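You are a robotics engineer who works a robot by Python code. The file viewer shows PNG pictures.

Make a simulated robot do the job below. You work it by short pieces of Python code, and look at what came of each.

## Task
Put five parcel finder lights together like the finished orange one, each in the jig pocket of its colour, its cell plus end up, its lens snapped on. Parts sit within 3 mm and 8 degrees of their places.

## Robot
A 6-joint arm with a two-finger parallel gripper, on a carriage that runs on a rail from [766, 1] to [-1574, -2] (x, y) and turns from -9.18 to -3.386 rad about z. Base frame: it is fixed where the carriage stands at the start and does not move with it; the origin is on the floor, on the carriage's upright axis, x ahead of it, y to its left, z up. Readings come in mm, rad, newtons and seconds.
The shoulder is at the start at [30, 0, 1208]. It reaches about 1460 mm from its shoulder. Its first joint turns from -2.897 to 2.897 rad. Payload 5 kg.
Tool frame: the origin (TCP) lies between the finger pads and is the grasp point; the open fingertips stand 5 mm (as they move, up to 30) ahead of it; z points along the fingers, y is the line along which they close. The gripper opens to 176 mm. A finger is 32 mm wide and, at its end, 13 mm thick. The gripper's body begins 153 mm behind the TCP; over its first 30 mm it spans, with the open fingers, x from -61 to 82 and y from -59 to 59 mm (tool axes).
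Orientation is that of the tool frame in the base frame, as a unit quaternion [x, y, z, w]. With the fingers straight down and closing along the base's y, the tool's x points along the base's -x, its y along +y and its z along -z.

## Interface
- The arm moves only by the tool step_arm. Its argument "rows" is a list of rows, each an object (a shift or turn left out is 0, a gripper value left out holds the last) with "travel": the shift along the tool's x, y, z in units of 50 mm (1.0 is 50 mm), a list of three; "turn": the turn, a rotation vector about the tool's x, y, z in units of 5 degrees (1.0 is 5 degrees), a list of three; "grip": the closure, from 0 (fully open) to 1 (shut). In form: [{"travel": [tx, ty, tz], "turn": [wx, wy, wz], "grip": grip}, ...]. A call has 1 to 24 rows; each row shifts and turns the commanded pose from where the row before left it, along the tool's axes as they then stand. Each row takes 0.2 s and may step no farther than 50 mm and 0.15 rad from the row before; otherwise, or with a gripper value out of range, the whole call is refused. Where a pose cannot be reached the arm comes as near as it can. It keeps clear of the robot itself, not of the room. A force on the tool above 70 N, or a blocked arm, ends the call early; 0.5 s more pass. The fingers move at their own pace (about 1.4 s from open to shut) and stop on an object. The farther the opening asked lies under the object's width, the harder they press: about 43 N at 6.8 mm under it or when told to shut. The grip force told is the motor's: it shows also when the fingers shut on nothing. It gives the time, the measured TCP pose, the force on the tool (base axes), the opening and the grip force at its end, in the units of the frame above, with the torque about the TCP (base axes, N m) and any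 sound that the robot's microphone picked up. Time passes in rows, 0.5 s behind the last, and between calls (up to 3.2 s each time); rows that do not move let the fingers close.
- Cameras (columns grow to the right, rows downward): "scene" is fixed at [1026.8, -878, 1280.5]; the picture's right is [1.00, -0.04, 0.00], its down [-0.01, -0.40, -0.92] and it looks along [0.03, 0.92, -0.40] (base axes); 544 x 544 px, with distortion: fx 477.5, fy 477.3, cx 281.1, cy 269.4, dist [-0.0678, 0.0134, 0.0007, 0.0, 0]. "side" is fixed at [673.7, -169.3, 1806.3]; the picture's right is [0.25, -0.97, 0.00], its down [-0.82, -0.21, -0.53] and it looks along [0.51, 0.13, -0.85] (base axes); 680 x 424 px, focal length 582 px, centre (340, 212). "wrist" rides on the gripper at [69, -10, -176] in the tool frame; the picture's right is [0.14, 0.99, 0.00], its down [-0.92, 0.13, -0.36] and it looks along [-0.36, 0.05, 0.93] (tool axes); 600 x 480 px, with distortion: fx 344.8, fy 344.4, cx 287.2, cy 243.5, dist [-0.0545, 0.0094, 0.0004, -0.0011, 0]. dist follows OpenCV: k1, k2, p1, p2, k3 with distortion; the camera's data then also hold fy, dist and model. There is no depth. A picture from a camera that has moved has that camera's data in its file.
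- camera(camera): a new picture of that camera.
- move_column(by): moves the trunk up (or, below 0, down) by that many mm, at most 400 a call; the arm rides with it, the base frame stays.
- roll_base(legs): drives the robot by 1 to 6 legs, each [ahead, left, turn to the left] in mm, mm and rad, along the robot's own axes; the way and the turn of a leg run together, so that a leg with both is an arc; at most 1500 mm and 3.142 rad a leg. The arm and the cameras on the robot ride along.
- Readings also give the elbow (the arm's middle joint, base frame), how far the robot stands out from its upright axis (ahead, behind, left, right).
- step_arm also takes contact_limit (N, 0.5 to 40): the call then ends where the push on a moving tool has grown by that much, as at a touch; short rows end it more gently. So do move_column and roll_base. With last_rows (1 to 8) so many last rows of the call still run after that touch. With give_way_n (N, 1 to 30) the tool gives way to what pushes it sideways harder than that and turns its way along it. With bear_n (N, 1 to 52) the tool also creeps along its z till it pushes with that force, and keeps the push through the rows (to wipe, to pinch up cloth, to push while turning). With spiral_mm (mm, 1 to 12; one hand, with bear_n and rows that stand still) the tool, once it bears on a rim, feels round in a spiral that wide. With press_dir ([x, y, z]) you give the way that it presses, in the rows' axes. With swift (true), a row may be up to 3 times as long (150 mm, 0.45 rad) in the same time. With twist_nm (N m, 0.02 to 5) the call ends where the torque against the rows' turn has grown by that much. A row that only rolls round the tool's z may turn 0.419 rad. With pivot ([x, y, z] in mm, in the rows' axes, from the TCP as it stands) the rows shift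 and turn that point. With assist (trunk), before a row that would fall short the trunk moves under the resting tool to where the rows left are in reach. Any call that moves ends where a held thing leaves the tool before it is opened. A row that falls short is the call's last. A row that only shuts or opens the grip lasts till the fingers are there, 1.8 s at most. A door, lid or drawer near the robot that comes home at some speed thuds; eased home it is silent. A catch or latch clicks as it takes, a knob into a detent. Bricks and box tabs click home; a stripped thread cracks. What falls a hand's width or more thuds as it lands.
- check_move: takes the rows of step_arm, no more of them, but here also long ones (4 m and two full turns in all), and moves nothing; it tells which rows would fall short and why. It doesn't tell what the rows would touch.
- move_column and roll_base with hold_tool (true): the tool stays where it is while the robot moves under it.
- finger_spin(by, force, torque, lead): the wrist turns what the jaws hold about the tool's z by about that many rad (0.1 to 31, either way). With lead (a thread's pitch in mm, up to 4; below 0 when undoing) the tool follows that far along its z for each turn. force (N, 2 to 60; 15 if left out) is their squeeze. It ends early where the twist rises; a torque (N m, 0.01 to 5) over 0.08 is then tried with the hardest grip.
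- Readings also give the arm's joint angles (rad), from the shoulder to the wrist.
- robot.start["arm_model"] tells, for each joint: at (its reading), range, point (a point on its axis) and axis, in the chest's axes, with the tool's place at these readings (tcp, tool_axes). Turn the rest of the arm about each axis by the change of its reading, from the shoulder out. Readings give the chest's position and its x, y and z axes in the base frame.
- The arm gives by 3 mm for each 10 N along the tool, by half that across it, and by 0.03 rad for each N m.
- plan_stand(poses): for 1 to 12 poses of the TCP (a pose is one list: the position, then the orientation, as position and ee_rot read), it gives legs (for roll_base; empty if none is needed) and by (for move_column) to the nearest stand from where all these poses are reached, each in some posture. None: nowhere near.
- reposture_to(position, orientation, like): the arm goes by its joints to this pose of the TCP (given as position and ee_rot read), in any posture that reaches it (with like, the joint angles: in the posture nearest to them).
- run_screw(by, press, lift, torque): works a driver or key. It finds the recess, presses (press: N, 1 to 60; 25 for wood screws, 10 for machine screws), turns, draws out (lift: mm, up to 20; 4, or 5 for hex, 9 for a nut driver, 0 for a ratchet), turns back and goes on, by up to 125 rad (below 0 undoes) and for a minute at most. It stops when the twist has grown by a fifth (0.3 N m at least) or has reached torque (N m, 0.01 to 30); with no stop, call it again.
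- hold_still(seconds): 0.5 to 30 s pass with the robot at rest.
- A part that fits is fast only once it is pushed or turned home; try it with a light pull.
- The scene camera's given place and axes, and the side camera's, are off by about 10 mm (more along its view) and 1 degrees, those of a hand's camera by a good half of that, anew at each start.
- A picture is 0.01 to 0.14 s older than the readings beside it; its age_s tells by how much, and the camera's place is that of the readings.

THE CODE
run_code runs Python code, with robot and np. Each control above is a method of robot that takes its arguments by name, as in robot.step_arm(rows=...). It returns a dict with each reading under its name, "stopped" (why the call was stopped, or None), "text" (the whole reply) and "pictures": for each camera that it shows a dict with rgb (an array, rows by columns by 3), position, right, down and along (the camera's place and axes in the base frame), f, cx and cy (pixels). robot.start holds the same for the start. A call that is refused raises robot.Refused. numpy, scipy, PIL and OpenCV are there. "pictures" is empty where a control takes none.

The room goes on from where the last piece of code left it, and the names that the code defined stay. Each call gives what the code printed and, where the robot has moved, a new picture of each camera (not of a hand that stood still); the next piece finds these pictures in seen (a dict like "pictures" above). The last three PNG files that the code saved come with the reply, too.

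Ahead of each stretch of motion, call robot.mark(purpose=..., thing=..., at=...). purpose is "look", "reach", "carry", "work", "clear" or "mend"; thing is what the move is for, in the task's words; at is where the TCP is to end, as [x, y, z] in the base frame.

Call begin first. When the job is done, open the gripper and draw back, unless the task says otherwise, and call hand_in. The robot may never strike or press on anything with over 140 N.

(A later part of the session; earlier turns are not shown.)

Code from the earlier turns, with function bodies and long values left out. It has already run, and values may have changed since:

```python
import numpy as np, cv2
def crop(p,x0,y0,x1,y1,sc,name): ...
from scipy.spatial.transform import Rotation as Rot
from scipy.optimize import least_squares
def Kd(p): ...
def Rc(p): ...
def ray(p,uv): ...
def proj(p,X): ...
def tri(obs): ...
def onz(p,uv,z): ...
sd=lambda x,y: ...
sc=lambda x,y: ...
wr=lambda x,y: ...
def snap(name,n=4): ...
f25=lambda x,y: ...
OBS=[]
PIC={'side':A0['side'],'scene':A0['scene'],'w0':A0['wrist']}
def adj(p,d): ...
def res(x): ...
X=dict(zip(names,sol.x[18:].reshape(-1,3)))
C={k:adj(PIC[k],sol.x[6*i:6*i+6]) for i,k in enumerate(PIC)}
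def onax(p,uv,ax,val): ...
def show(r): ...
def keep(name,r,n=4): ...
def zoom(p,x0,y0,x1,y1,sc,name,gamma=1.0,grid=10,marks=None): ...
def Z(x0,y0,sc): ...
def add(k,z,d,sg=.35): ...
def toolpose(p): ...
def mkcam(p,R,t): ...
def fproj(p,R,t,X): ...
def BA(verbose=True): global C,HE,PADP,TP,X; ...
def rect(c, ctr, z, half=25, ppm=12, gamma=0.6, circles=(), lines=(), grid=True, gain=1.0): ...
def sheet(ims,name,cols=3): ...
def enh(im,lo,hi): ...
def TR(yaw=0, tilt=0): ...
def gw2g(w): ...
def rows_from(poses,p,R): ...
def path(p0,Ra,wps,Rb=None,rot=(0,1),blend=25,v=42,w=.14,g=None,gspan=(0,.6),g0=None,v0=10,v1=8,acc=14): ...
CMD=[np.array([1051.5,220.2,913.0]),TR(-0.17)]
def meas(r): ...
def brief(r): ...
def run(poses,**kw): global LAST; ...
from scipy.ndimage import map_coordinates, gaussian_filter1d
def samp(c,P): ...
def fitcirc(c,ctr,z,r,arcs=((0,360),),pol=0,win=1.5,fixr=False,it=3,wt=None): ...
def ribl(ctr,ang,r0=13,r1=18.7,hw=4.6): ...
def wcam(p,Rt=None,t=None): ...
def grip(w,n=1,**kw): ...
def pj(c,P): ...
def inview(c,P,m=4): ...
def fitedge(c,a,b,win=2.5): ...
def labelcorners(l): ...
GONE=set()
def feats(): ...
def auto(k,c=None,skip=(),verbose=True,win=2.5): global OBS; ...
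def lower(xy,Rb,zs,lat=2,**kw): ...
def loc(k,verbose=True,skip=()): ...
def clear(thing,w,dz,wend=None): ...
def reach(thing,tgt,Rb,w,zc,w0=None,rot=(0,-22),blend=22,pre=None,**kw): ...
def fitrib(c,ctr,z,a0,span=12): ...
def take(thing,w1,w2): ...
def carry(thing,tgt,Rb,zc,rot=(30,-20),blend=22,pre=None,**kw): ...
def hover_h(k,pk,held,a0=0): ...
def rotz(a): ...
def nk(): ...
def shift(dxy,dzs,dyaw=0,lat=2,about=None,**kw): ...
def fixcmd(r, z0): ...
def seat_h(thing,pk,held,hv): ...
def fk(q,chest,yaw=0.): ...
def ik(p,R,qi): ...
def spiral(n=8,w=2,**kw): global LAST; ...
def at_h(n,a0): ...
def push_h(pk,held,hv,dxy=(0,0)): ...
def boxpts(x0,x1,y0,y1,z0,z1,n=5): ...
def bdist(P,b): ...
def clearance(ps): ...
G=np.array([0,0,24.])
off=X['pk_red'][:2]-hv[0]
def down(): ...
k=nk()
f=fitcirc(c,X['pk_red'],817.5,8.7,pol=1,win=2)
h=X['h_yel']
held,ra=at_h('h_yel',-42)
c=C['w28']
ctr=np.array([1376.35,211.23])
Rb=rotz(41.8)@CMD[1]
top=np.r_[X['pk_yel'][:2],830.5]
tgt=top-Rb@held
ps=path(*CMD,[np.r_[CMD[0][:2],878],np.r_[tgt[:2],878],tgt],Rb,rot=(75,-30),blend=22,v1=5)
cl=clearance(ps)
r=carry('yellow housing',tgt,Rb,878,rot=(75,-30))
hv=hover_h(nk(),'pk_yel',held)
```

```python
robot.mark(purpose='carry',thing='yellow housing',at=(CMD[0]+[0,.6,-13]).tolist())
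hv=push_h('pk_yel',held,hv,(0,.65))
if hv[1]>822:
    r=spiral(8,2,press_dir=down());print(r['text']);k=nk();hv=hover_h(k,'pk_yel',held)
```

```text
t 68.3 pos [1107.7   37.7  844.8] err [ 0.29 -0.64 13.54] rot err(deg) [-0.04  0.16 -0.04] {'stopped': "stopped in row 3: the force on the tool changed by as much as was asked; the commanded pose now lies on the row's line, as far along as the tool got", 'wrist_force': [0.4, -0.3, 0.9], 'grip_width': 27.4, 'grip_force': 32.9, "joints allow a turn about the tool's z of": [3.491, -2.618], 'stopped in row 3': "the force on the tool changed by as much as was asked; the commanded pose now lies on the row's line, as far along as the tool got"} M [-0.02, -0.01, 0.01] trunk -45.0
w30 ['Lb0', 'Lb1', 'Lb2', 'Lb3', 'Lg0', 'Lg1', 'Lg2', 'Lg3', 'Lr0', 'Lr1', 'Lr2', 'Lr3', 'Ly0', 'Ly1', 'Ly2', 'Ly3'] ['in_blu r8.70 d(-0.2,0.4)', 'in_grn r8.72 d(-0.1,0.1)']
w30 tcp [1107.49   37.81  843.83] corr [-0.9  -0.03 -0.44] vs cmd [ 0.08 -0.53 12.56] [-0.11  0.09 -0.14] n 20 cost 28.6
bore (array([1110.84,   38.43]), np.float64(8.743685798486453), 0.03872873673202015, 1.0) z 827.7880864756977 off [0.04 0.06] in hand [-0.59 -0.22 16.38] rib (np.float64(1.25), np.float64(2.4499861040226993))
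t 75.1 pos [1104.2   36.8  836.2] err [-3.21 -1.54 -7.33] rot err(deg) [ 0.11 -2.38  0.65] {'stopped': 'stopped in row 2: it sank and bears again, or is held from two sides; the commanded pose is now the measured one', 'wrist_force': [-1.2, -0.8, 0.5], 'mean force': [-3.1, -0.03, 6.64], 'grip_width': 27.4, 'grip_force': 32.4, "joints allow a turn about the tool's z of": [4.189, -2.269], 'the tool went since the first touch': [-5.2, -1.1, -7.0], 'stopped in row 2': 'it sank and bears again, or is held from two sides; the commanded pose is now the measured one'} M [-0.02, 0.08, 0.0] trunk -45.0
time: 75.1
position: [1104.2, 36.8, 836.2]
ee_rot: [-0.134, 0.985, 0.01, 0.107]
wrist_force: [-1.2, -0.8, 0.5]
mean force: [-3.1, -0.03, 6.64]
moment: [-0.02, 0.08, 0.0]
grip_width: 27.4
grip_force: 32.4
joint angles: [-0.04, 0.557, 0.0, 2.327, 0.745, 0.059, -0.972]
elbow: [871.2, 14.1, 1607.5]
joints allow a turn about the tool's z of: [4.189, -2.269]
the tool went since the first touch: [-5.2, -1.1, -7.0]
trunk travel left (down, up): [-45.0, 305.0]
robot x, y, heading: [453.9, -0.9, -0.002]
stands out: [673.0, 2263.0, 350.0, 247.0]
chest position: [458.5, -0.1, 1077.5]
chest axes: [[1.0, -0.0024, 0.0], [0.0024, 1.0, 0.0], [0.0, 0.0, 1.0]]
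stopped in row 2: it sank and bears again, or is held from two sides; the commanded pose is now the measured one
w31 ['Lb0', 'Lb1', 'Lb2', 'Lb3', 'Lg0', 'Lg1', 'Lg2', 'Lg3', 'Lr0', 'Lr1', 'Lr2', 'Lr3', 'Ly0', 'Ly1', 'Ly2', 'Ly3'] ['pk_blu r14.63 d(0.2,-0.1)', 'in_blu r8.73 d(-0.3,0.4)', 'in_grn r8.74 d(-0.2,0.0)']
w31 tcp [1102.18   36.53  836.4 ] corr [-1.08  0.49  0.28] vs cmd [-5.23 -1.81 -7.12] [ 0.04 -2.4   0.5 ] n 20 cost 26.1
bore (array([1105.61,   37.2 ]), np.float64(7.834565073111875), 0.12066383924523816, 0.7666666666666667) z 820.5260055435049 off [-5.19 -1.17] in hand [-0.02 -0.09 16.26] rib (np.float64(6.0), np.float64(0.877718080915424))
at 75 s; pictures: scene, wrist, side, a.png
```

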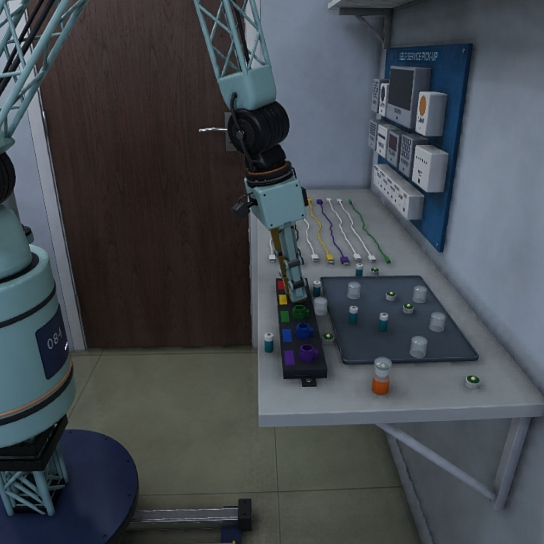

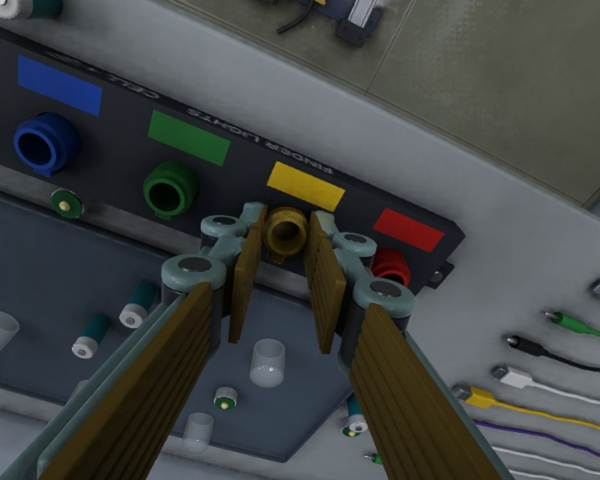

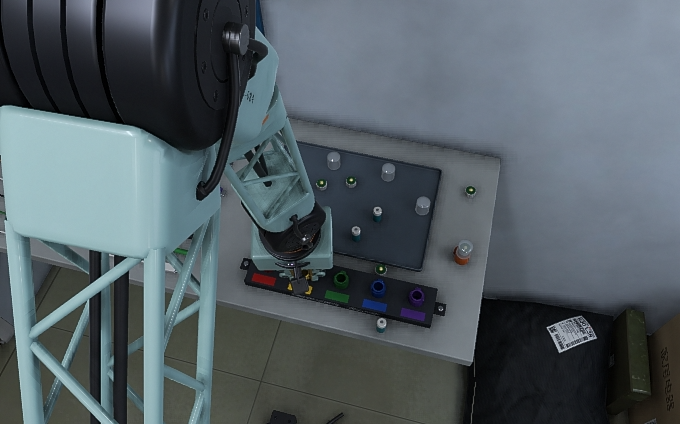

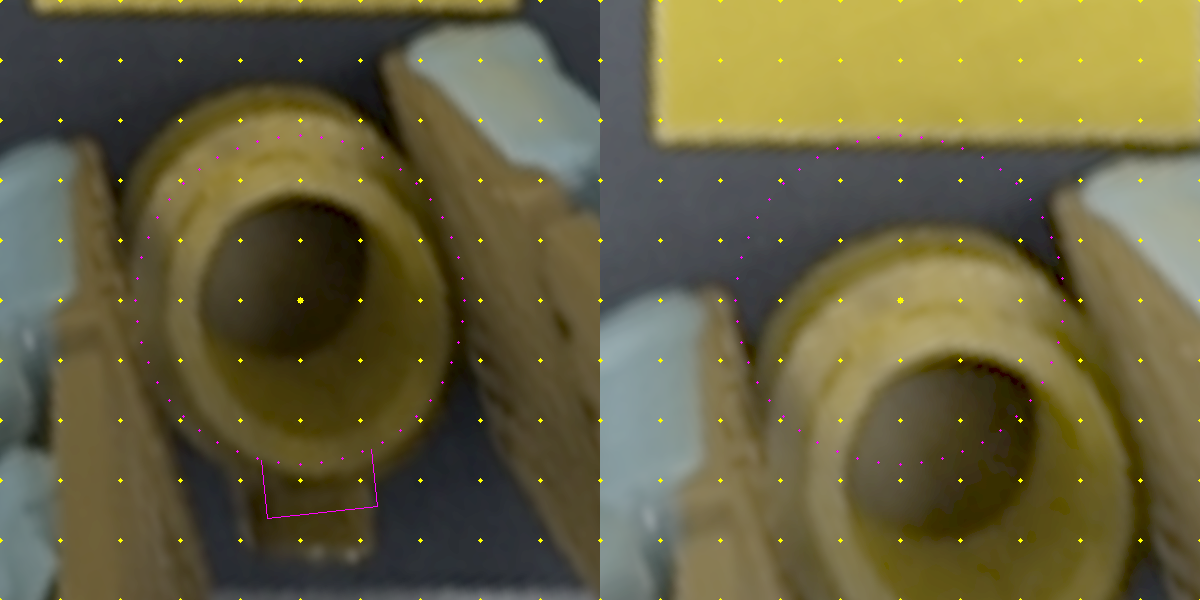

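```python
def subcam(c,Rh,ph):
    q=dict(c);q['position']=Rh.T@(c['position']-ph);q['right'],q['down'],q['along']=(Rh.T@Rc(c)).T;return q
def edgeres(c,z,r_,arcs,pol,win,wt=None):
    th=np.radians(np.concatenate([np.arange(a,b,5) for a,b in arcs]));U=np.c_[np.cos(th),np.sin(th)];d=np.arange(-win-.6,win+.61,.1)
    P=np.concatenate([U[:,None]*(r_+d)[None,:,None],np.full((len(th),len(d),1),z)],-1);I=samp(c,P);Gd=gaussian_filter1d(I,2.5,axis=1,order=1)
    S=np.linalg.norm(Gd,axis=2) if pol==0 else pol*(Gd@np.array(wt if wt is not None else [1,1,1.]));S[:,:6]=-1e9;S[:,-6:]=-1e9;j=S.argmax(1);ok=(j>6)&(j<len(d)-7);jj=np.clip(j,7,len(d)-8);i=np.arange(len(th))
    a,b,cc=S[i,jj-1],S[i,jj],S[i,jj+1];e=d[jj]+.05*(a-cc)/np.minimum(a-2*b+cc,-1e-9)
    return pj(c,np.c_[U*(r_+e)[:,None],np.full(len(th),z)][ok]).reshape(-1,2)
def fitbody(c,Rh,ph,circs,zsig=1.,tsig=.2,wins=(2,1.4,1,.8)):
    p0,R0_=ph.copy(),Rh.copy();x=np.zeros(5)
    def pose(x): return R0_@Rot.from_rotvec([x[3],x[4],0]).as_matrix(),p0+x[:3]
    for win in wins:
        sc_=subcam(c,*pose(x));rays=[]
        for z,r_,arcs,pol in circs:
            uv=edgeres(sc_,z,r_,arcs,pol,win);K,d=Kd(c);n=cv2.undistortPoints(uv[:,None],K,d)[:,0];rays.append(np.c_[n,np.ones(len(n))]@Rc(c).T)
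        def res(x):
            Rh,ph=pose(x);o=Rh.T@(c['position']-ph);out=[]
            for (z,r_,_,_),V in zip(circs,rays):
                V=V@Rh;Q=o+V*((z-o[2])/V[:,2])[:,None];out.append((np.linalg.norm(Q[:,:2],axis=1)-r_)/.15)
            return np.r_[np.concatenate(out),x[2]/zsig*3,x[3:]/tsig]
        s_=least_squares(res,x,loss='soft_l1',x_scale=[1,1,1,.03,.03]);x=s_.x
    return (*pose(x),float(np.median(np.abs(s_.fun))*.15))
def overlay(c,Rh,ph,circs,half=45,sc=7,gamma=.55):
    sc_=subcam(c,Rh,ph);th=np.linspace(0,2*np.pi,40,endpoint=False);u,v=pj(c,ph)[0].astype(int)
    return zoom(c,u-half,v-half-8,u+half,v+half-8,sc,None,gamma,marks=[pj(sc_,np.c_[r_*np.cos(th),r_*np.sin(th),np.full(40,z)]) for z,r_,*_ in circs])
HC=[(0,8.72,[(0,360)],1),(-24.7,8.72,[(-20,100)],0)]
c=C['w31'];Rh=rotz(15)@Rot.from_euler('y',-14,degrees=True).as_matrix()@rotz(-15);ph=np.array([1105.3,37.,821])
Rh,ph,e=fitbody(c,Rh,ph,HC);print(ph,Rh[:,2],e,np.degrees(np.arccos(Rh[2,2])),'bottom',ph-30.3*Rh[:,2])
ims=[overlay(c,Rh,ph,HC+[(-6,13.7),(-30.3,13.7)]),zoom(c,242,180,332,270,7,None,.55)]
sheet(ims,'a.png',2);zoom(snap('scene',3),270,270,330,320,14,'b.png',.6);
```

```text
[1102.97   36.5   821.02] [-0.32 -0.06  0.95] 0.04388321191616207 19.048608407053955 bottom [1112.68   38.39  792.38]
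at 75 s; pictures: a.png, b.png
```

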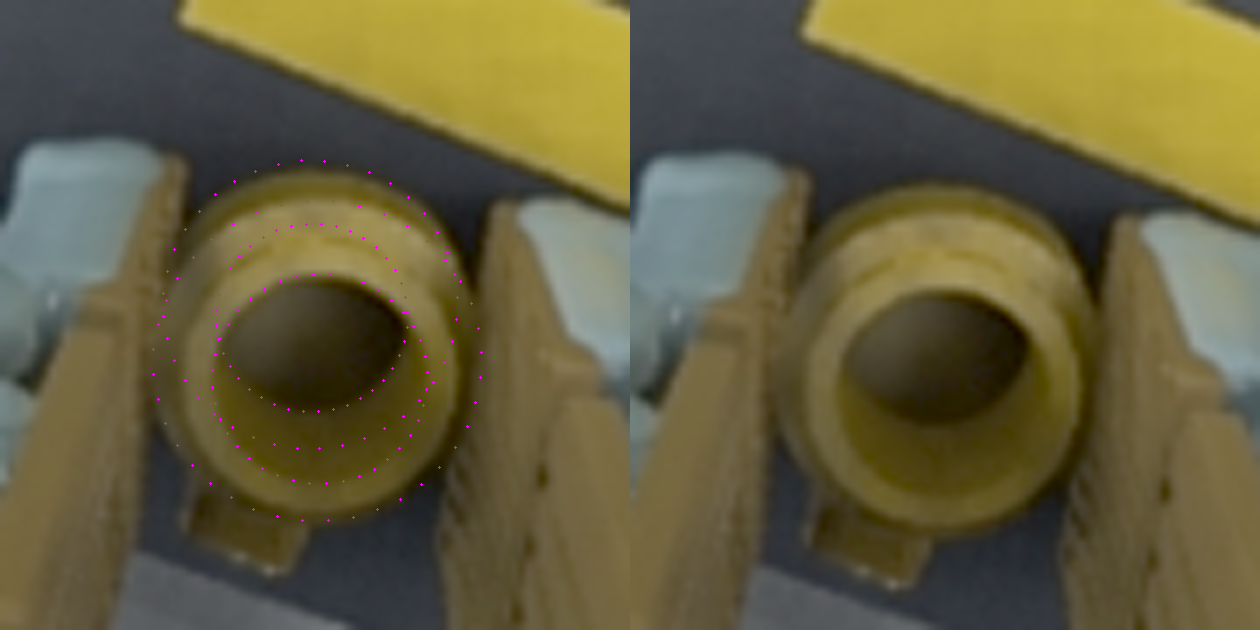

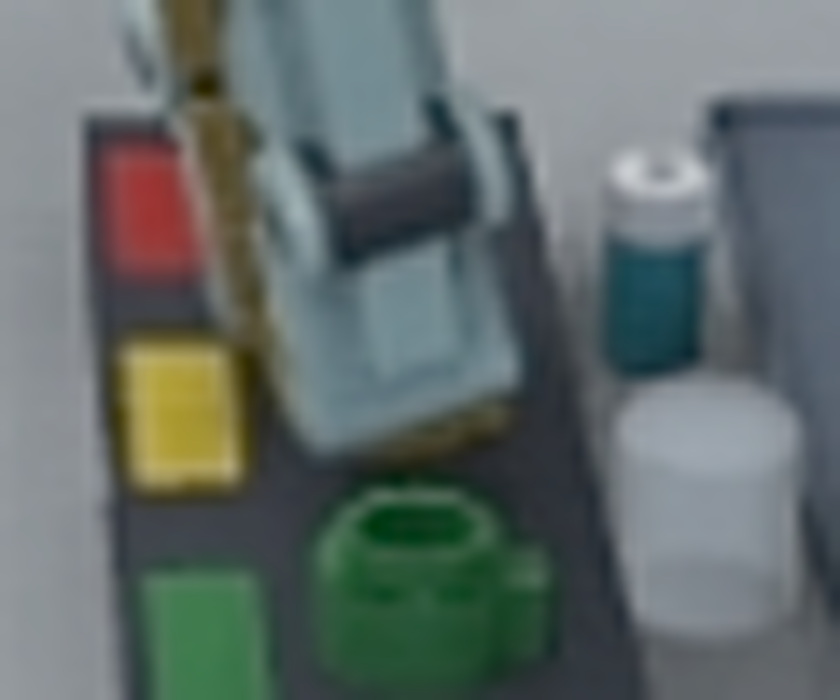

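```python
Rt,t=TP['w31'];CMD[0],CMD[1]=t.copy(),Rt.copy()
ax=Rh[:,2];rv=np.cross(ax,[0,0,1.]);rv=rv/np.linalg.norm(rv)*np.arccos(ax[2]);Rfix=Rot.from_rotvec(rv).as_matrix()
a=fitrib(subcam(c,Rfix.T,ph),[0,0],-8,0);print('rib',a)
held=Rt.T@(ph-t);axis_h=Rt.T@ax;foot=held-30.3*axis_h;F0=ph-30.3*ax
rv2=Rot.from_matrix(rotz(-a[0])@Rfix).as_rotvec();F1=np.r_[X['pk_yel'][:2],801.]
ps=[]
for dz,u in [(3,0),(7.5,0),(12,.02),(14,.08),(14,.2),(13.5,.38),(12.5,.58),(11.5,.78),(10.2,.93),(9,1)]:
    R=Rot.from_rotvec(rv2*u).as_matrix()@Rt;Fp=np.r_[F0[:2]+(F1[:2]-F0[:2])*u,F0[2]+dz];ps.append((Fp-R@foot,R,None))
print(robot.check_move(rows=rows_from(ps,*CMD))['text'])
robot.mark(purpose='mend',thing='yellow housing',at=ps[-1][0].tolist())
r=run(ps)
def look_h(pk):
    k=nk();keep(k,LAST);c=loc(k);Rt,t=TP[k];ax=Rt@axis_h;rv=np.cross([0,0,1.],ax);Rh=Rot.from_rotvec(rv).as_matrix()
    Rh,ph,e=fitbody(c,Rh,t+Rt@held,HC,zsig=.3);a=fitrib(subcam(c,Rh,ph),[0,0],-8,0);ft=ph-30.3*Rh[:,2]
    print('top',ph,'axis',np.degrees(Rh[:2,2]),e,'foot off',ft-X[pk],'rib',a,'in hand',Rt.T@(ph-t))
    sheet([overlay(c,Rh,ph,HC+[(-6,13.7),(-30.3,13.7)]),rect(subcam(c,Rh,ph),[0,0],-8,half=26.25,ppm=12,lines=ribl([0,0],a[0],r1=18))],'a.png',2)
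    return ph,ft,a[0]
ph,ft,ra=look_h('pk_yel')
```

```text
rib (np.float64(1.5), np.float64(1.6758122750102722))
every row is in reach
t 77.5 pos [1117.1   39.5  847.2] err [2.1  0.24 0.73] rot err(deg) [ 0.01 -0.3   0.25] {'stopped': None, 'wrist_force': [0.0, 0.3, 0.0], 'grip_width': 27.4, 'grip_force': 32.9, "joints allow a turn about the tool's z of": [3.142, -2.793]} M [0.03, -0.04, 0.02] trunk -45.0
w32 ['Lb0', 'Lb1', 'Lb2', 'Lb3', 'Lg0', 'Lg1', 'Lg2', 'Lg3', 'Lr0', 'Lr1', 'Lr2', 'Lr3', 'Ly0', 'Ly1', 'Ly2', 'Ly3'] ['C4 r8.52 d(0.3,-0.3)', 'in_blu r8.70 d(0.0,0.5)', 'in_grn r8.74 d(0.0,0.1)', 'in_red r8.76 d(-0.1,-0.1)']
w32 tcp [1116.13   39.32  846.51] corr [-0.93  0.31 -0.35] vs cmd [1.13 0.05 0.04] [-0.14 -0.28  0.18] n 20 cost 19.5
top [1112.05   38.37  831.7 ] axis [-1.01  0.6 ] 0.05051025868834014 foot off [ 1.79 -0.32  4.5 ] rib (np.float64(-0.75), np.float64(3.3842128410440884)) in hand [ 2.51 -0.11 15.19]
at 77 s; pictures: scene, wrist, side, a.png
```

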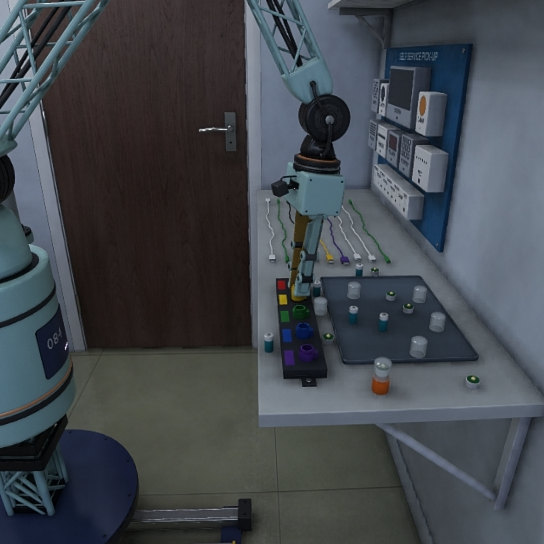

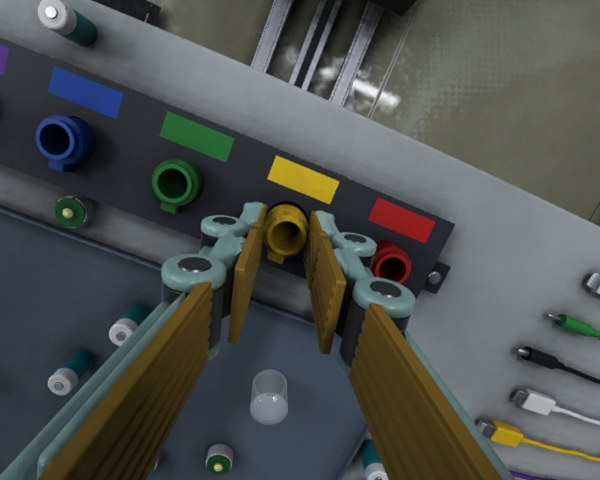

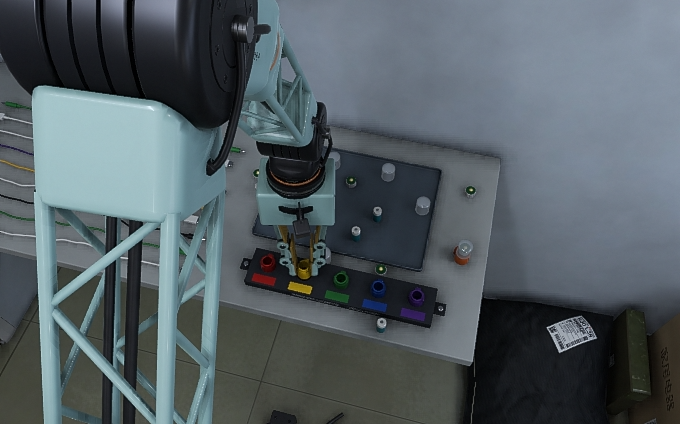

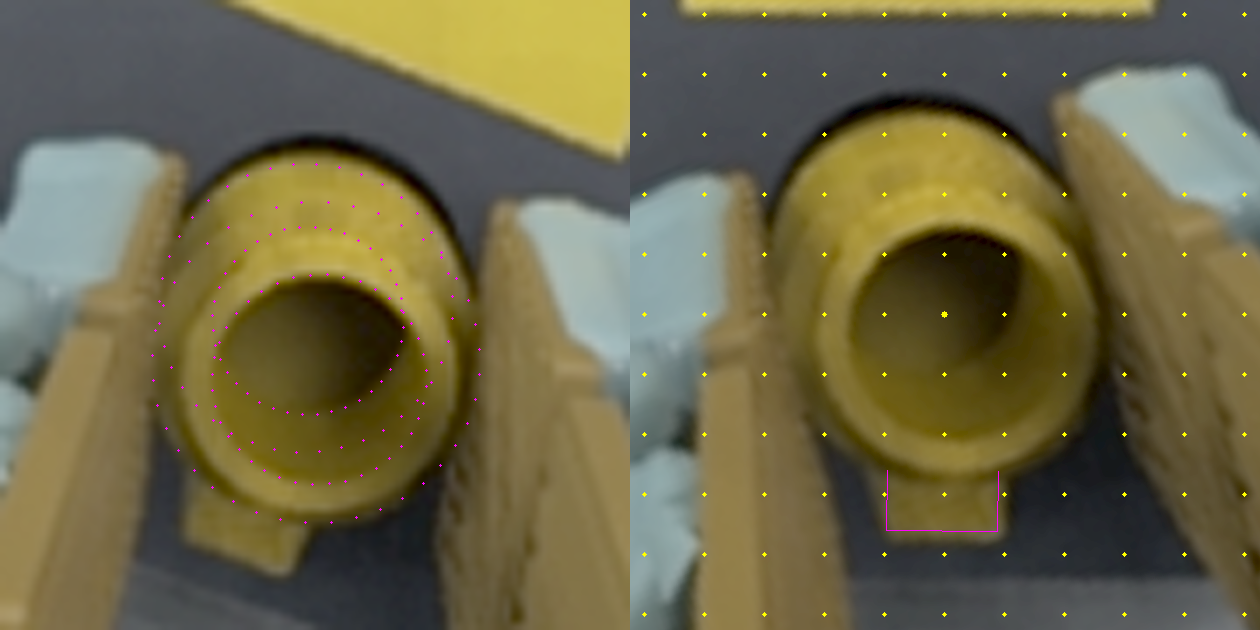

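```python
for k,ctr,zt,a0 in [('w28',[1376.35,211.23],809.6,153),('w22',[1376.56,211.63],809.6,-30),('w17',[1315.35,-237.66],809.6,258),('w4',X['h_blu'],809.64,108),('w3',X['h_blu'],809.64,104),('w9',[1221.7,-81.71],813.0,112)]:
    c=C[k];f0=fitcirc(c,ctr,zt,8.7,pol=1,win=1.5)[0];v=c['position'][:2]-f0;a0=np.degrees(np.arctan2(v[1],v[0]))
    out=[]
    for z in(-29.5,-30.5,-31.5):
        f=fitcirc(c,f0,zt+z,13.7,arcs=[(a0-50,a0+50)],pol=0,win=1.5,fixr=True);out.append(((f[0]-f0)@v/np.linalg.norm(v)).round(2))
    print(k,'view %.1f'%np.degrees(np.arctan2(np.linalg.norm(v),c['position'][2]-zt)),out)
c=C['w32'];Rt,t=TP['w32']
for z in(-30,-30.5,-31): f=fitcirc(c,ft,ph[2]+z,13.7,arcs=[(135,240)],pol=-1,win=1.5,fixr=True);print(z,f,f[0]-X['pk_yel'][:2])
c=C['w29'];f=fitcirc(c,[1111,37.3],829.57-30.5,13.7,arcs=[(135,240)],pol=-1,win=1.5,fixr=True);print('w29',f,f[0]-X['pk_yel'][:2])
c=C['w30'];f=fitcirc(c,[1111,38.3],827.79-30.5,13.7,arcs=[(135,240)],pol=-1,win=1.5,fixr=True);print('w30',f,f[0]-X['pk_yel'][:2])
```

```text
w28 view 30.0 [np.float64(0.21), np.float64(-0.2), np.float64(-0.62)]
w22 view 21.5 [np.float64(-0.62), np.float64(-0.9), np.float64(-0.32)]
w17 view 20.6 [np.float64(0.31), np.float64(0.06), np.float64(-0.18)]
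w4 view 20.0 [np.float64(0.25), np.float64(0.01), np.float64(-0.24)]
w3 view 16.7 [np.float64(0.28), np.float64(0.08), np.float64(-0.12)]
w9 view 20.6 [np.float64(0.35), np.float64(0.09), np.float64(-0.16)]
-30 (array([1111.76,   38.21]), 13.7, 0.038449724038191135, 1.0) [ 0.96 -0.16]
-30.5 (array([1111.81,   38.25]), 13.7, 0.03982948512442874, 1.0) [ 1.02 -0.12]
-31 (array([1111.87,   38.29]), 13.7, 0.042821113614964545, 1.0) [ 1.07 -0.08]
w29 (array([1110.93,   37.4 ]), 13.7, 0.04001654312620673, 1.0) [ 0.14 -0.97]
w30 (array([1110.95,   38.46]), 13.7, 0.030948946526338617, 1.0) [0.16 0.08]
at 77 s; pictures: none, as the robot has not moved
```

```python
def foot_h(pk,held):
    k=nk();keep(k,LAST);c=loc(k,False);Rt,t=TP[k];top=t+Rt@held;f=fitcirc(c,top,top[2],8.7,pol=1,win=2);v=c['position'][:2]-f[0];a0=np.degrees(np.arctan2(v[1],v[0]))
    g=fitcirc(c,f[0],top[2]-30.4,13.7,arcs=[(a0-50,a0+50)],pol=-1,win=1.2,fixr=True)
    print('top',f[0]-X[pk][:2],top[2],'foot',g[0]-X[pk][:2],g[2:],'in hand',Rt.T@(np.r_[f[0],top[2]]-t));return (f[0],top[2],0),k
robot.mark(purpose='mend',thing='yellow housing',at=(CMD[0]+[-.6,0,-14.5]).tolist())
shift([-.6,0],[1.2,2.4,3.0]);hv,k=foot_h('pk_yel',held)
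off=X['pk_yel'][:2]-hv[0]+[.25,0]
if np.linalg.norm(off)<.55: hv=push_h('pk_yel',held,hv)
```

```text
t 78.3 pos [1116.    38.4  843.5] err [ 1.6  -0.86  0.03] rot err(deg) [-0.01 -0.19  0.25] {'stopped': None, 'wrist_force': [-0.3, -0.4, 0.1], 'grip_width': 27.4, 'grip_force': 32.5, "joints allow a turn about the tool's z of": [3.142, -2.793]} M [0.0, 0.02, 0.01] trunk -45.0
w33 tcp [1114.89   39.44  843.8 ] corr [0.06 0.92 0.32] vs cmd [0.48 0.18 0.33] [-0.17 -0.1   0.17] n 21 cost 27.9
top [-0.03  0.12] 828.9994933857117 foot [-0.24 -0.04] (0.03720248287975281, 1.0) in hand [ 2.49 -0.09 15.18]
t 80.5 pos [1115.8   40.   833.1] err [1.4  0.74 4.33] rot err(deg) [-0.   -0.19  0.36] {'stopped': "stopped in row 8: the force on the tool changed by as much as was asked; the commanded pose now lies on the row's line, as far along as the tool got", 'wrist_force': [0.3, -1.0, 0.3], 'grip_width': 27.4, 'grip_force': 33.1, "joints allow a turn about the tool's z of": [3.142, -2.793], 'stopped in row 8': "the force on the tool changed by as much as was asked; the commanded pose now lies on the row's line, as far along as the tool got"} M [-0.02, -0.03, -0.03] trunk -45.0
w34 ['Lb0', 'Lb1', 'Lb2', 'Lb3', 'Lg0', 'Lg1', 'Lg2', 'Lg3', 'Lr0', 'Lr1', 'Lr2', 'Lr3', 'Ly0', 'Ly1', 'Ly2', 'Ly3'] ['in_blu r8.70 d(0.1,0.5)', 'in_grn r8.74 d(0.1,0.1)', 'in_red r8.74 d(-0.1,-0.1)']
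w34 tcp [1115.29   39.87  833.22] corr [-0.43 -0.03 -0.27] vs cmd [0.89 0.61 4.45] [-0.21 -0.17  0.18] n 20 cost 30.6
bore (array([1111.19,   38.9 ]), np.float64(8.725991310349277), 0.0414147179951323, 0.9555555555555556) z 818.4214695182654 off [0.4  0.53] in hand [ 2.49 -0.11 15.19] rib (np.float64(-1.75), np.float64(4.068116972957997))
at 80 s; pictures: scene, wrist, side, a.png
```

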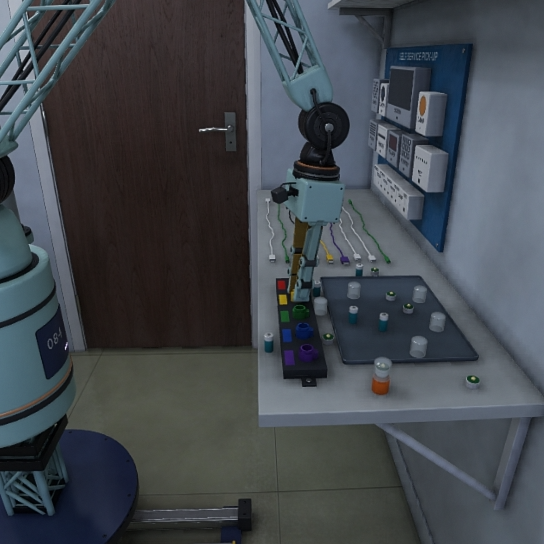

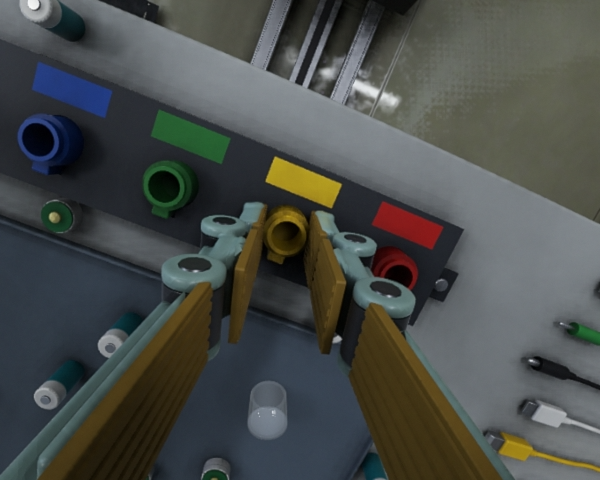

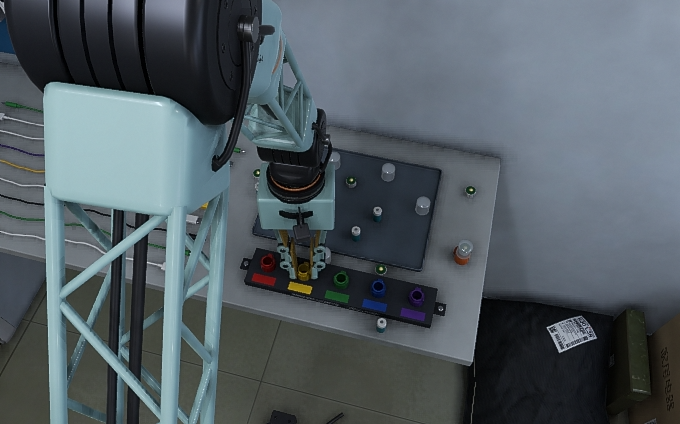

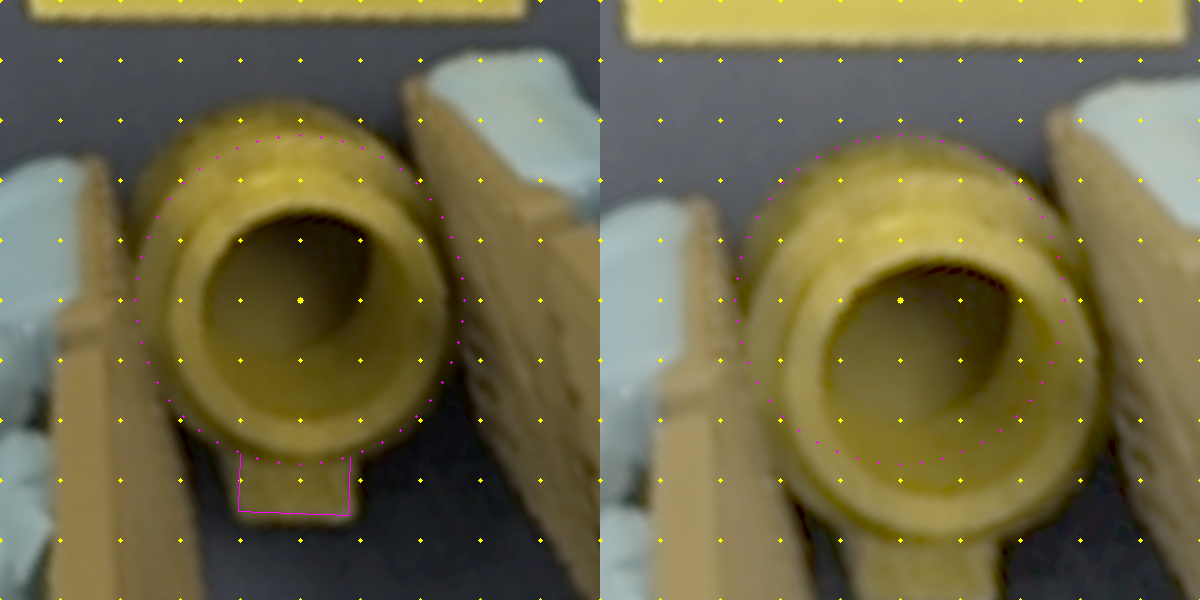

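```python
r=clear('yellow housing',38,36)
k=nk();keep(k,r);c=loc(k);f=fitcirc(c,X['pk_yel'],817.5,8.7,pol=1,win=2);print('yellow bore',f);X['in_yel']=np.r_[f[0],817.5]
for n,kk in [('in_yel',k),('in_red','w27'),('in_pur','w21'),('in_grn','w16'),('in_blu','w8')]:
    OBS=[o for o in OBS if not(o[0]==kk and o[1]==n)]+[(kk,n,pj(C[kk],X[n])[0],.15)]
OBS=[o for o in OBS if not(o[0]=='w31' and o[1]=='pk_blu') and not(o[1]=='pk_grn' and o[0][0]=='w' and int(o[0][1:])>15)]
import time;t0=time.time();import io,contextlib
buf=io.StringIO()
with contextlib.redirect_stdout(buf): BA(False)
print(buf.getvalue().split('\n')[0],time.time()-t0)
for n in sorted(X):
    if n[:2] in('in','pk') or n[0] in 'CB' or n in('b1','b2','b3','b4','b5'): print(n,X[n],sum(o[1]==n for o in OBS))
```

```text
t 82.0 pos [1116.8   40.4  869.6] err [2.4  1.14 0.68] rot err(deg) [ 0.01 -0.3   0.36] {'stopped': None, 'wrist_force': [0.0, -0.2, 0.7], 'grip_width': 38.3, 'grip_force': 0.1, "joints allow a turn about the tool's z of": [3.142, -2.793]} M [0.01, 0.0, -0.01] trunk -45.0
w35 ['Lb0', 'Lb1', 'Lb2', 'Lb3', 'Lg0', 'Lg1', 'Lg2', 'Lg3', 'Lr0', 'Lr1', 'Lr2', 'Lr3', 'Ly0', 'Ly1', 'Ly2', 'Ly3'] ['C1 r8.53 d(-0.3,-0.2)', 'C5 r8.02 d(-0.3,-1.3)', 'in_blu r8.69 d(0.1,0.4)', 'in_grn r8.69 d(0.1,0.1)']
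w35 tcp [1116.27   40.47  869.63] corr [0.14 0.26 0.28] vs cmd [1.87 1.21 0.71] [-0.21 -0.23  0.19] n 20 cost 21.8
yellow bore (array([1111.4 ,   38.88]), np.float64(8.722600595097871), 0.042569734691433325, 1.0)
cost 220.98304898060624 n 1329 HE [-1.43  1.3   5.41  0.04  0.51 -0.12] sd [0.3  0.18 0.86 0.03 0.05 0.04] pad [15.65 88.92  4.02 40.92] 100.24968242645264
B3 [1345.57    4.32  794.41] 1
C1 [1274.62  183.31  812.91] 8
C2 [1159.67   90.38  812.93] 11
C3 [1218.88  -36.87  816.76] 13
C4 [1273.34  -67.84  816.75] 14
C5 [1046.49 -126.2   812.98] 15
b1 [1318.82  203.45  792.97] 6
b2 [1323.7    62.97  797.25] 4
b3 [1345.69    4.    797.39] 4
b4 [1159.94 -101.05  792.98] 5
b5 [1384.8  -244.23  792.92] 2
in_blu [1111.22 -105.28  818.47] 20
in_grn [1110.42  -34.26  818.51] 16
in_pur [1110.99 -177.74  817.5 ] 1
in_red [1111.01  110.81  818.53] 7
in_yel [1111.4    38.88  817.5 ] 1
pk_blu [1111.04 -105.86  798.43] 6
pk_grn [1110.92  -33.81  798.38] 8
pk_pur [1110.96 -177.74  798.42] 14
pk_red [1110.78  110.29  798.48] 14
pk_yel [1110.86   38.24  798.42] 19
at 82 s; pictures: scene, wrist, side
```

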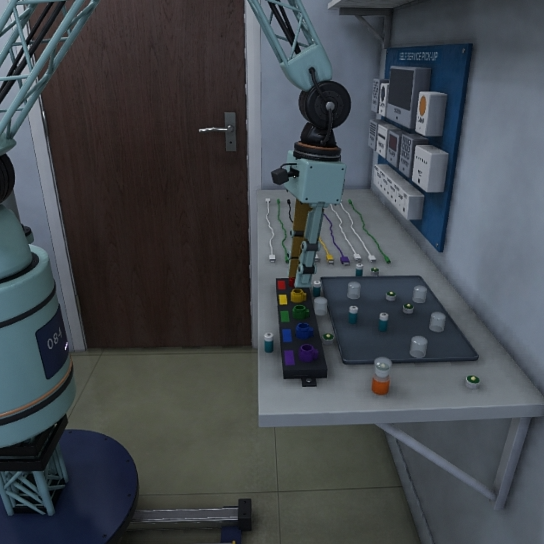

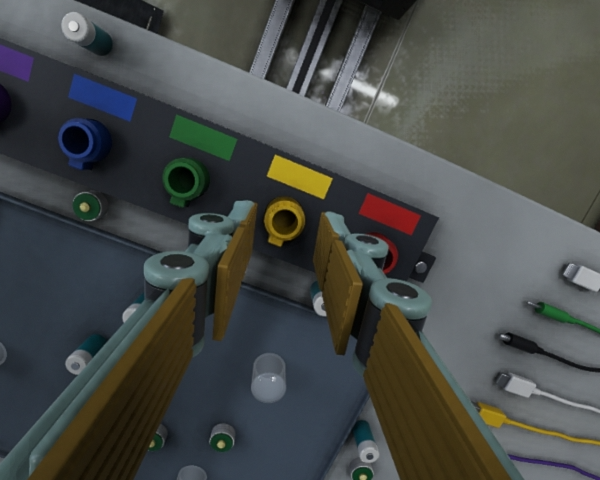

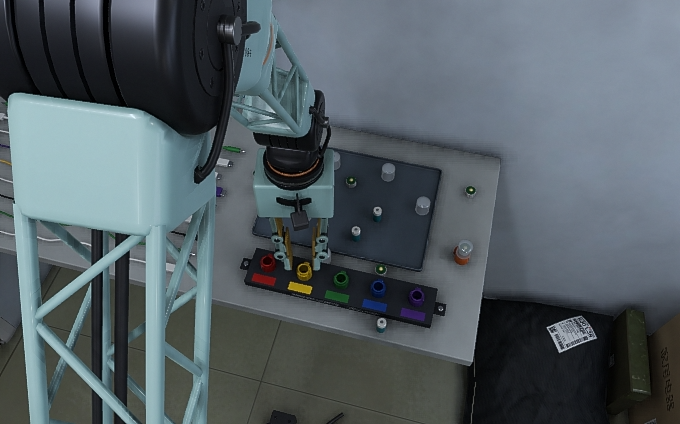

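```python
ZH=818.5
for n,kk in [('in_yel','w35'),('in_pur','w21')]:
    f=fitcirc(C[kk],X[n],ZH,8.7,pol=1);X[n]=np.r_[f[0],ZH];print(n,f)
toolcam=mkcam(PIC['w0'],*HE);za=Z(170,130,6)
for uv in (za(582,450),za(852,490)):
    o,v=ray(toolcam,uv);print([(o+v*(z-o[2])/v[2]) for z in (27,29)])
CMD[0]=CMD[0]+[1.,.6,.3]
def arc(c,ctr,w=50):
    v=c['position'][:2]-np.array(ctr[:2]);a0=np.degrees(np.arctan2(v[1],v[0]));return [(a0-w,a0+w)]
def at_c(n):
    GONE.add(n);h=X[n];k=nk();keep(k,LAST);c=loc(k,False);Rt,t=TP[k]
    f=fitcirc(c,h,h[2],8.4,pol=-1,win=3,fixr=True,arcs=[(-100,100)]);f=fitcirc(c,f[0],h[2],8.4,pol=-1,win=1.);held=Rt.T@(np.r_[f[0],h[2]]-t)
    g=fitcirc(c,f[0],h[2]-32,8.2,arcs=arc(c,f[0],60),pol=0,win=1.2,fixr=True)
    print(k,'top',f,'in hand',held,'foot-top',g[0]-f[0],g[2:])
    sheet([rect(c,f[0],h[2],half=20,ppm=14,circles=[f[1]]),rect(c,f[0],h[2]-32,half=20,ppm=14,circles=[8.2])],'a.png',2)
    return held
r=reach('cell for the red light',X['C2']+[0,0,21.5],TR(0),30,866,rot=(0,-15),blend=14)
held=at_c('C2')
```

```text
in_yel (array([1111.57,   38.76]), np.float64(8.741328177685476), 0.04420218307717949, 1.0)
in_pur (array([1111.28, -177.9 ]), np.float64(8.69290194974331), 0.04054599806253112, 1.0)
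[array([ 15.78, -13.66,  27.  ]), array([ 15.26, -13.71,  29.  ])]
[array([15.53, 13.22, 27.  ]), array([15.  , 13.44, 29.  ])]
6 every row is in reach
t 83.6 pos [1159.5   91.1  833.9] err [-0.17  0.72 -0.53] rot err(deg) [ 0.11 -0.23 -0.  ] {'stopped': None, 'wrist_force': [0.2, 0.2, 0.3], 'grip_width': 29.8, 'grip_force': 0.1, "joints allow a turn about the tool's z of": [2.793, -3.142]} M [-0.01, -0.04, 0.0] trunk -45.0
w36 tcp [1159.42   90.85  834.45] corr [ 0.44 -0.04 -0.05] vs cmd [-0.25  0.46  0.02] [ 0.11 -0.14 -0.02] n 17 cost 11.8
w36 top (array([1159.91,   90.91]), np.float64(8.144497597450403), 0.12818672128881925, 1.0) in hand [-0.44  0.02 21.52] foot-top [-0.54 -0.24] (0.1368589463583536, 1.0)
at 84 s; pictures: scene, wrist, side, a.png
```

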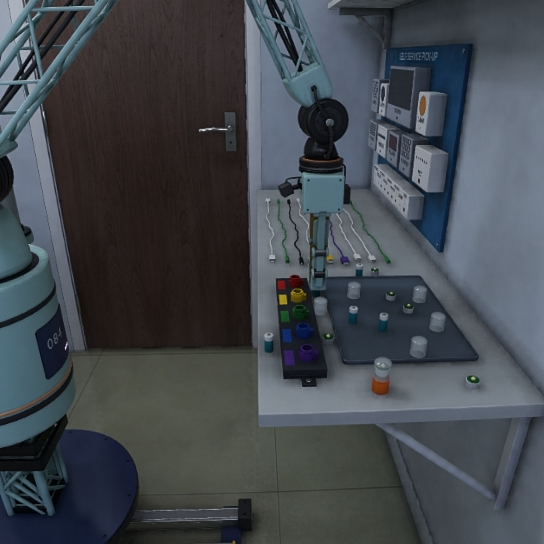

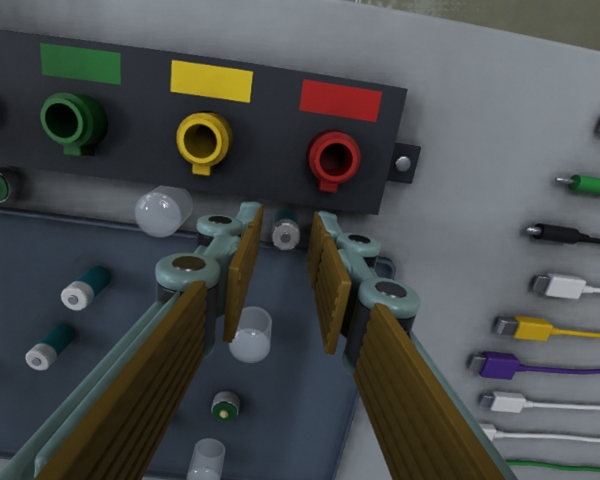

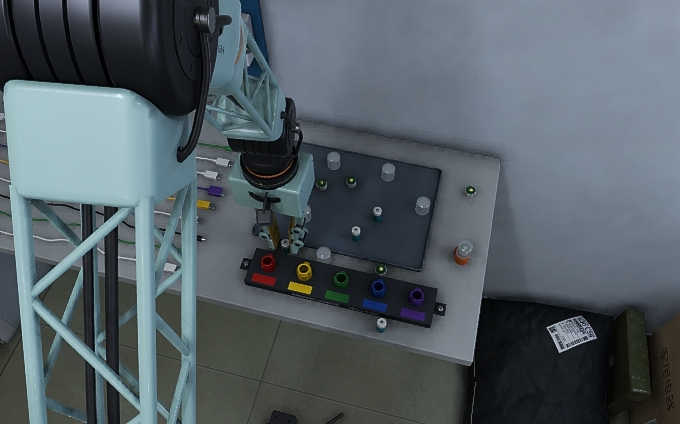

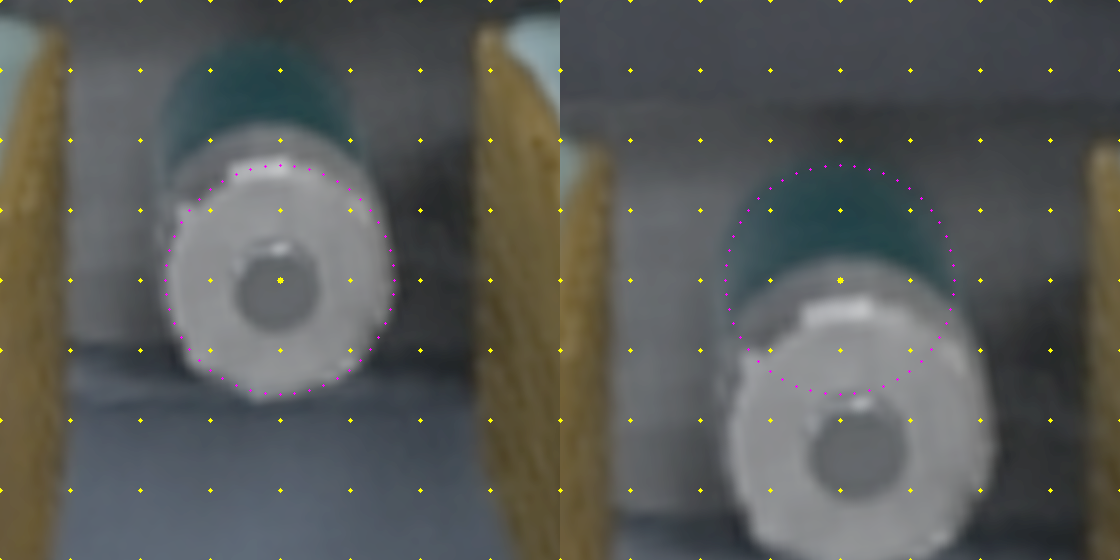

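```python
def rays_of(c,uv):
    K,d=Kd(c);n=cv2.undistortPoints(uv[:,None],K,d)[:,0];return np.c_[n,np.ones(len(n))]@Rc(c).T
def multifit(views,circs,zfix=0):
    # views: list of (picture, part); circs: [z, r, kind, pol, wt]
    parts=sorted({p for _,p in views});x=np.r_[np.concatenate([X[p][:2] for p in parts]),[v for c_ in circs for v in c_[:2]]];n0=2*len(parts)
    for win in(1.6,1.0,.7):
        D=[]
        for k,p in views:
            i=parts.index(p);ctr=np.r_[x[2*i:2*i+2],X[p][2]];sc_=subcam(C[k],np.eye(3),ctr)
            for j,(_,_,kind,pol,wt) in enumerate(circs):
                arcs={'full':[(0,360)],'near':arc(C[k],ctr,70),'far':[(a+180,b+180) for a,b in arc(C[k],ctr,70)]}[kind]
                uv=edgeres(sc_,x[n0+2*j],x[n0+2*j+1],arcs,pol,win,wt)
                if len(uv)>5: D.append((i,j,C[k]['position']-[0,0,X[p][2]],rays_of(C[k],uv),k))
        def res(x): return np.concatenate([(np.linalg.norm((o+V*((x[n0+2*j]-o[2])/V[:,2])[:,None])[:,:2]-x[2*i:2*i+2],axis=1)-x[n0+2*j+1]) for i,j,o,V,_ in D])
        s_=least_squares(res,x,loss='cauchy',f_scale=.12);x=s_.x
    print({p:x[2*i:2*i+2] for i,p in enumerate(parts)},'z,r',x[n0:].reshape(-1,2),'med',np.median(np.abs(s_.fun)));return x
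multifit([('w3','C2'),('w4','C2'),('w36','C2'),('w2','C2'),('w10','C2'),('w6','C2'),('w4','C1'),('w3','C1'),('w28','C1'),('w22','C1'),('w27','C1'),('w10','C5'),('w18','C5'),('w6','C5'),('w9','C3'),('w10','C3'),('w36','C3'),('w24','C3')],
 [[1.2,2.9,'full',0,None],[-9,8.45,'near',-1,[1,0,0]],[-32,8.2,'near',1,[1,-.3,-.3]],[0,8.4,'far',-1,None]]);
```

```text
{'C1': array([1274.8 ,  183.51]), 'C2': array([1159.8 ,   90.49]), 'C3': array([1218.88,  -36.79]), 'C5': array([1046.58, -126.12])} z,r [[  1.05   3.4 ]
 [ -8.36   8.44]
 [-32.46   8.33]
 [  0.07   8.36]] med 0.1198789192799139
at 84 s; pictures: none, as the robot has not moved
```

```python
kk='w36';Rt,t=TP[kk]
for n in('in_red','in_yel','in_grn'): print(n,X[n],fitcirc(C[kk],X[n],ZH,8.7,pol=1))
def take_c(thing,dy=0,dz=0):
    p1=CMD[0]+CMD[1]@[0,dy,0]-[0,0,dz];robot.mark(purpose='reach',thing=thing,at=p1.tolist())
    r=run(([(p1,CMD[1],gw2g(26))] if dy or dz else [])+[(p1,CMD[1],gw2g(20)),(p1,CMD[1],gw2g(9))]);assert 14<r['grip_width']<19.5;return r
def meas_c(c,top,verbose=True):
    b=fitcirc(c,top,top[2]-8.36,8.44,arcs=arc(c,top,65),pol=-1,wt=[1,0,0],win=1.8,fixr=True)
    tp=fitcirc(c,b[0],top[2]+.07,8.36,arcs=[(a+180,b_+180) for a,b_ in arc(c,top,60)],pol=-1,win=1.2,fixr=True)
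    g=fitcirc(c,b[0],top[2]-32.46,8.33,arcs=arc(c,top,60),pol=0,win=1.3,fixr=True)
    return tp,b,g
r=take_c('cell for the red light',0,1.3)
k=nk();keep(k,r);c=loc(k,False);Rt,t=TP[k];m=meas_c(c,X['C2']);print(m);held=Rt.T@(np.r_[m[1][0],X['C2'][2]]-t);print(held)
r=carry('cell for the red light',np.r_[X['in_red'][:2],ZH+32.4+3.5]-TR(0)@held,TR(0),884,blend=12)
def hover_c(n,held):
    k=nk();keep(k,LAST);c=loc(k,False,skip=[n]);Rt,t=TP[k];top=t+Rt@held;m=meas_c(c,top);gap=top[2]-32.4-ZH
    print('gap %.1f'%gap,'top',m[0][0]-X[n][:2],'band',m[1][0]-X[n][:2],'foot',m[2][0]-X[n][:2],np.array([q[2:] for q in m]).ravel(),'in hand',Rt.T@(np.r_[m[1][0],top[2]]-t))
    sheet([rect(c,m[1][0],top[2]-8.36,half=20,ppm=14,circles=[8.44]),rect(c,m[2][0],top[2]-32.46,half=20,ppm=14,circles=[8.33]),rect(c,X[n],ZH,half=20,ppm=14,circles=[8.72,11.2])],'a.png',3)
    return m,gap,k
m,gap,k=hover_c('in_red',held)
```

```text
in_red [1111.01  110.81  818.53] (array([1111.02,  110.84]), np.float64(8.762222110042861), 0.031566484131412054, 1.0)
in_yel [1111.57   38.76  818.5 ] (array([1111.56,   38.74]), np.float64(8.753224938532062), 0.025434207474337, 1.0)
in_grn [1110.42  -34.26  818.51] (array([1110.46,  -34.22]), np.float64(8.726774153145023), 0.02841938638024022, 1.0)
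t 84.4 pos [1158.8   91.4  833. ] err [-0.87  1.02 -0.13] rot err(deg) [ 0.11 -0.23 -0.  ] {'stopped': None, 'wrist_force': [-0.8, 0.6, 0.1], 'mean force': [0.2, 0.28, 0.13], 'grip_width': 17.2, 'grip_force': 32.6, "joints allow a turn about the tool's z of": [2.793, -3.142]} M [0.02, 0.0, -0.01] trunk -45.0
w37 tcp [1159.49   90.73  833.34] corr [ 0.98 -0.37  0.01] vs cmd [-0.17  0.35  0.21] [ 0.13 -0.17 -0.02] n 18 cost 6.4
((array([1160.24,   90.85]), 8.36, 0.13199882978826594, 0.8333333333333334), (array([1159.98,   90.62]), 8.44, 0.06491690793386518, 0.9696969696969697), (array([1160.2,   90.7]), 8.33, 0.11643880622983183, 0.9666666666666667))
[-0.42 -0.16 20.41]
6 every row is in reach
t 86.1 pos [1111.3  111.7  875.9] err [0.71 0.73 1.09] rot err(deg) [-0.   -0.11  0.11] {'stopped': None, 'wrist_force': [-0.6, 0.2, -0.5], 'grip_width': 17.2, 'grip_force': 32.3, "joints allow a turn about the tool's z of": [2.793, -3.142]} M [0.05, 0.0, 0.02] trunk -45.0
w38 tcp [1111.43  111.    875.67] corr [ 0.36 -0.25 -0.13] vs cmd [0.84 0.02 0.86] [0.02 0.01 0.03] n 16 cost 4.4
gap 4.4 top [ 0.55 -0.43] band [ 0.81 -0.02] foot [ 0.42 -0.13] [0.29 0.93 0.03 0.94 0.03 0.97] in hand [-0.4  -0.21 20.41]
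at 86 s; pictures: scene, wrist, side, a.png
```

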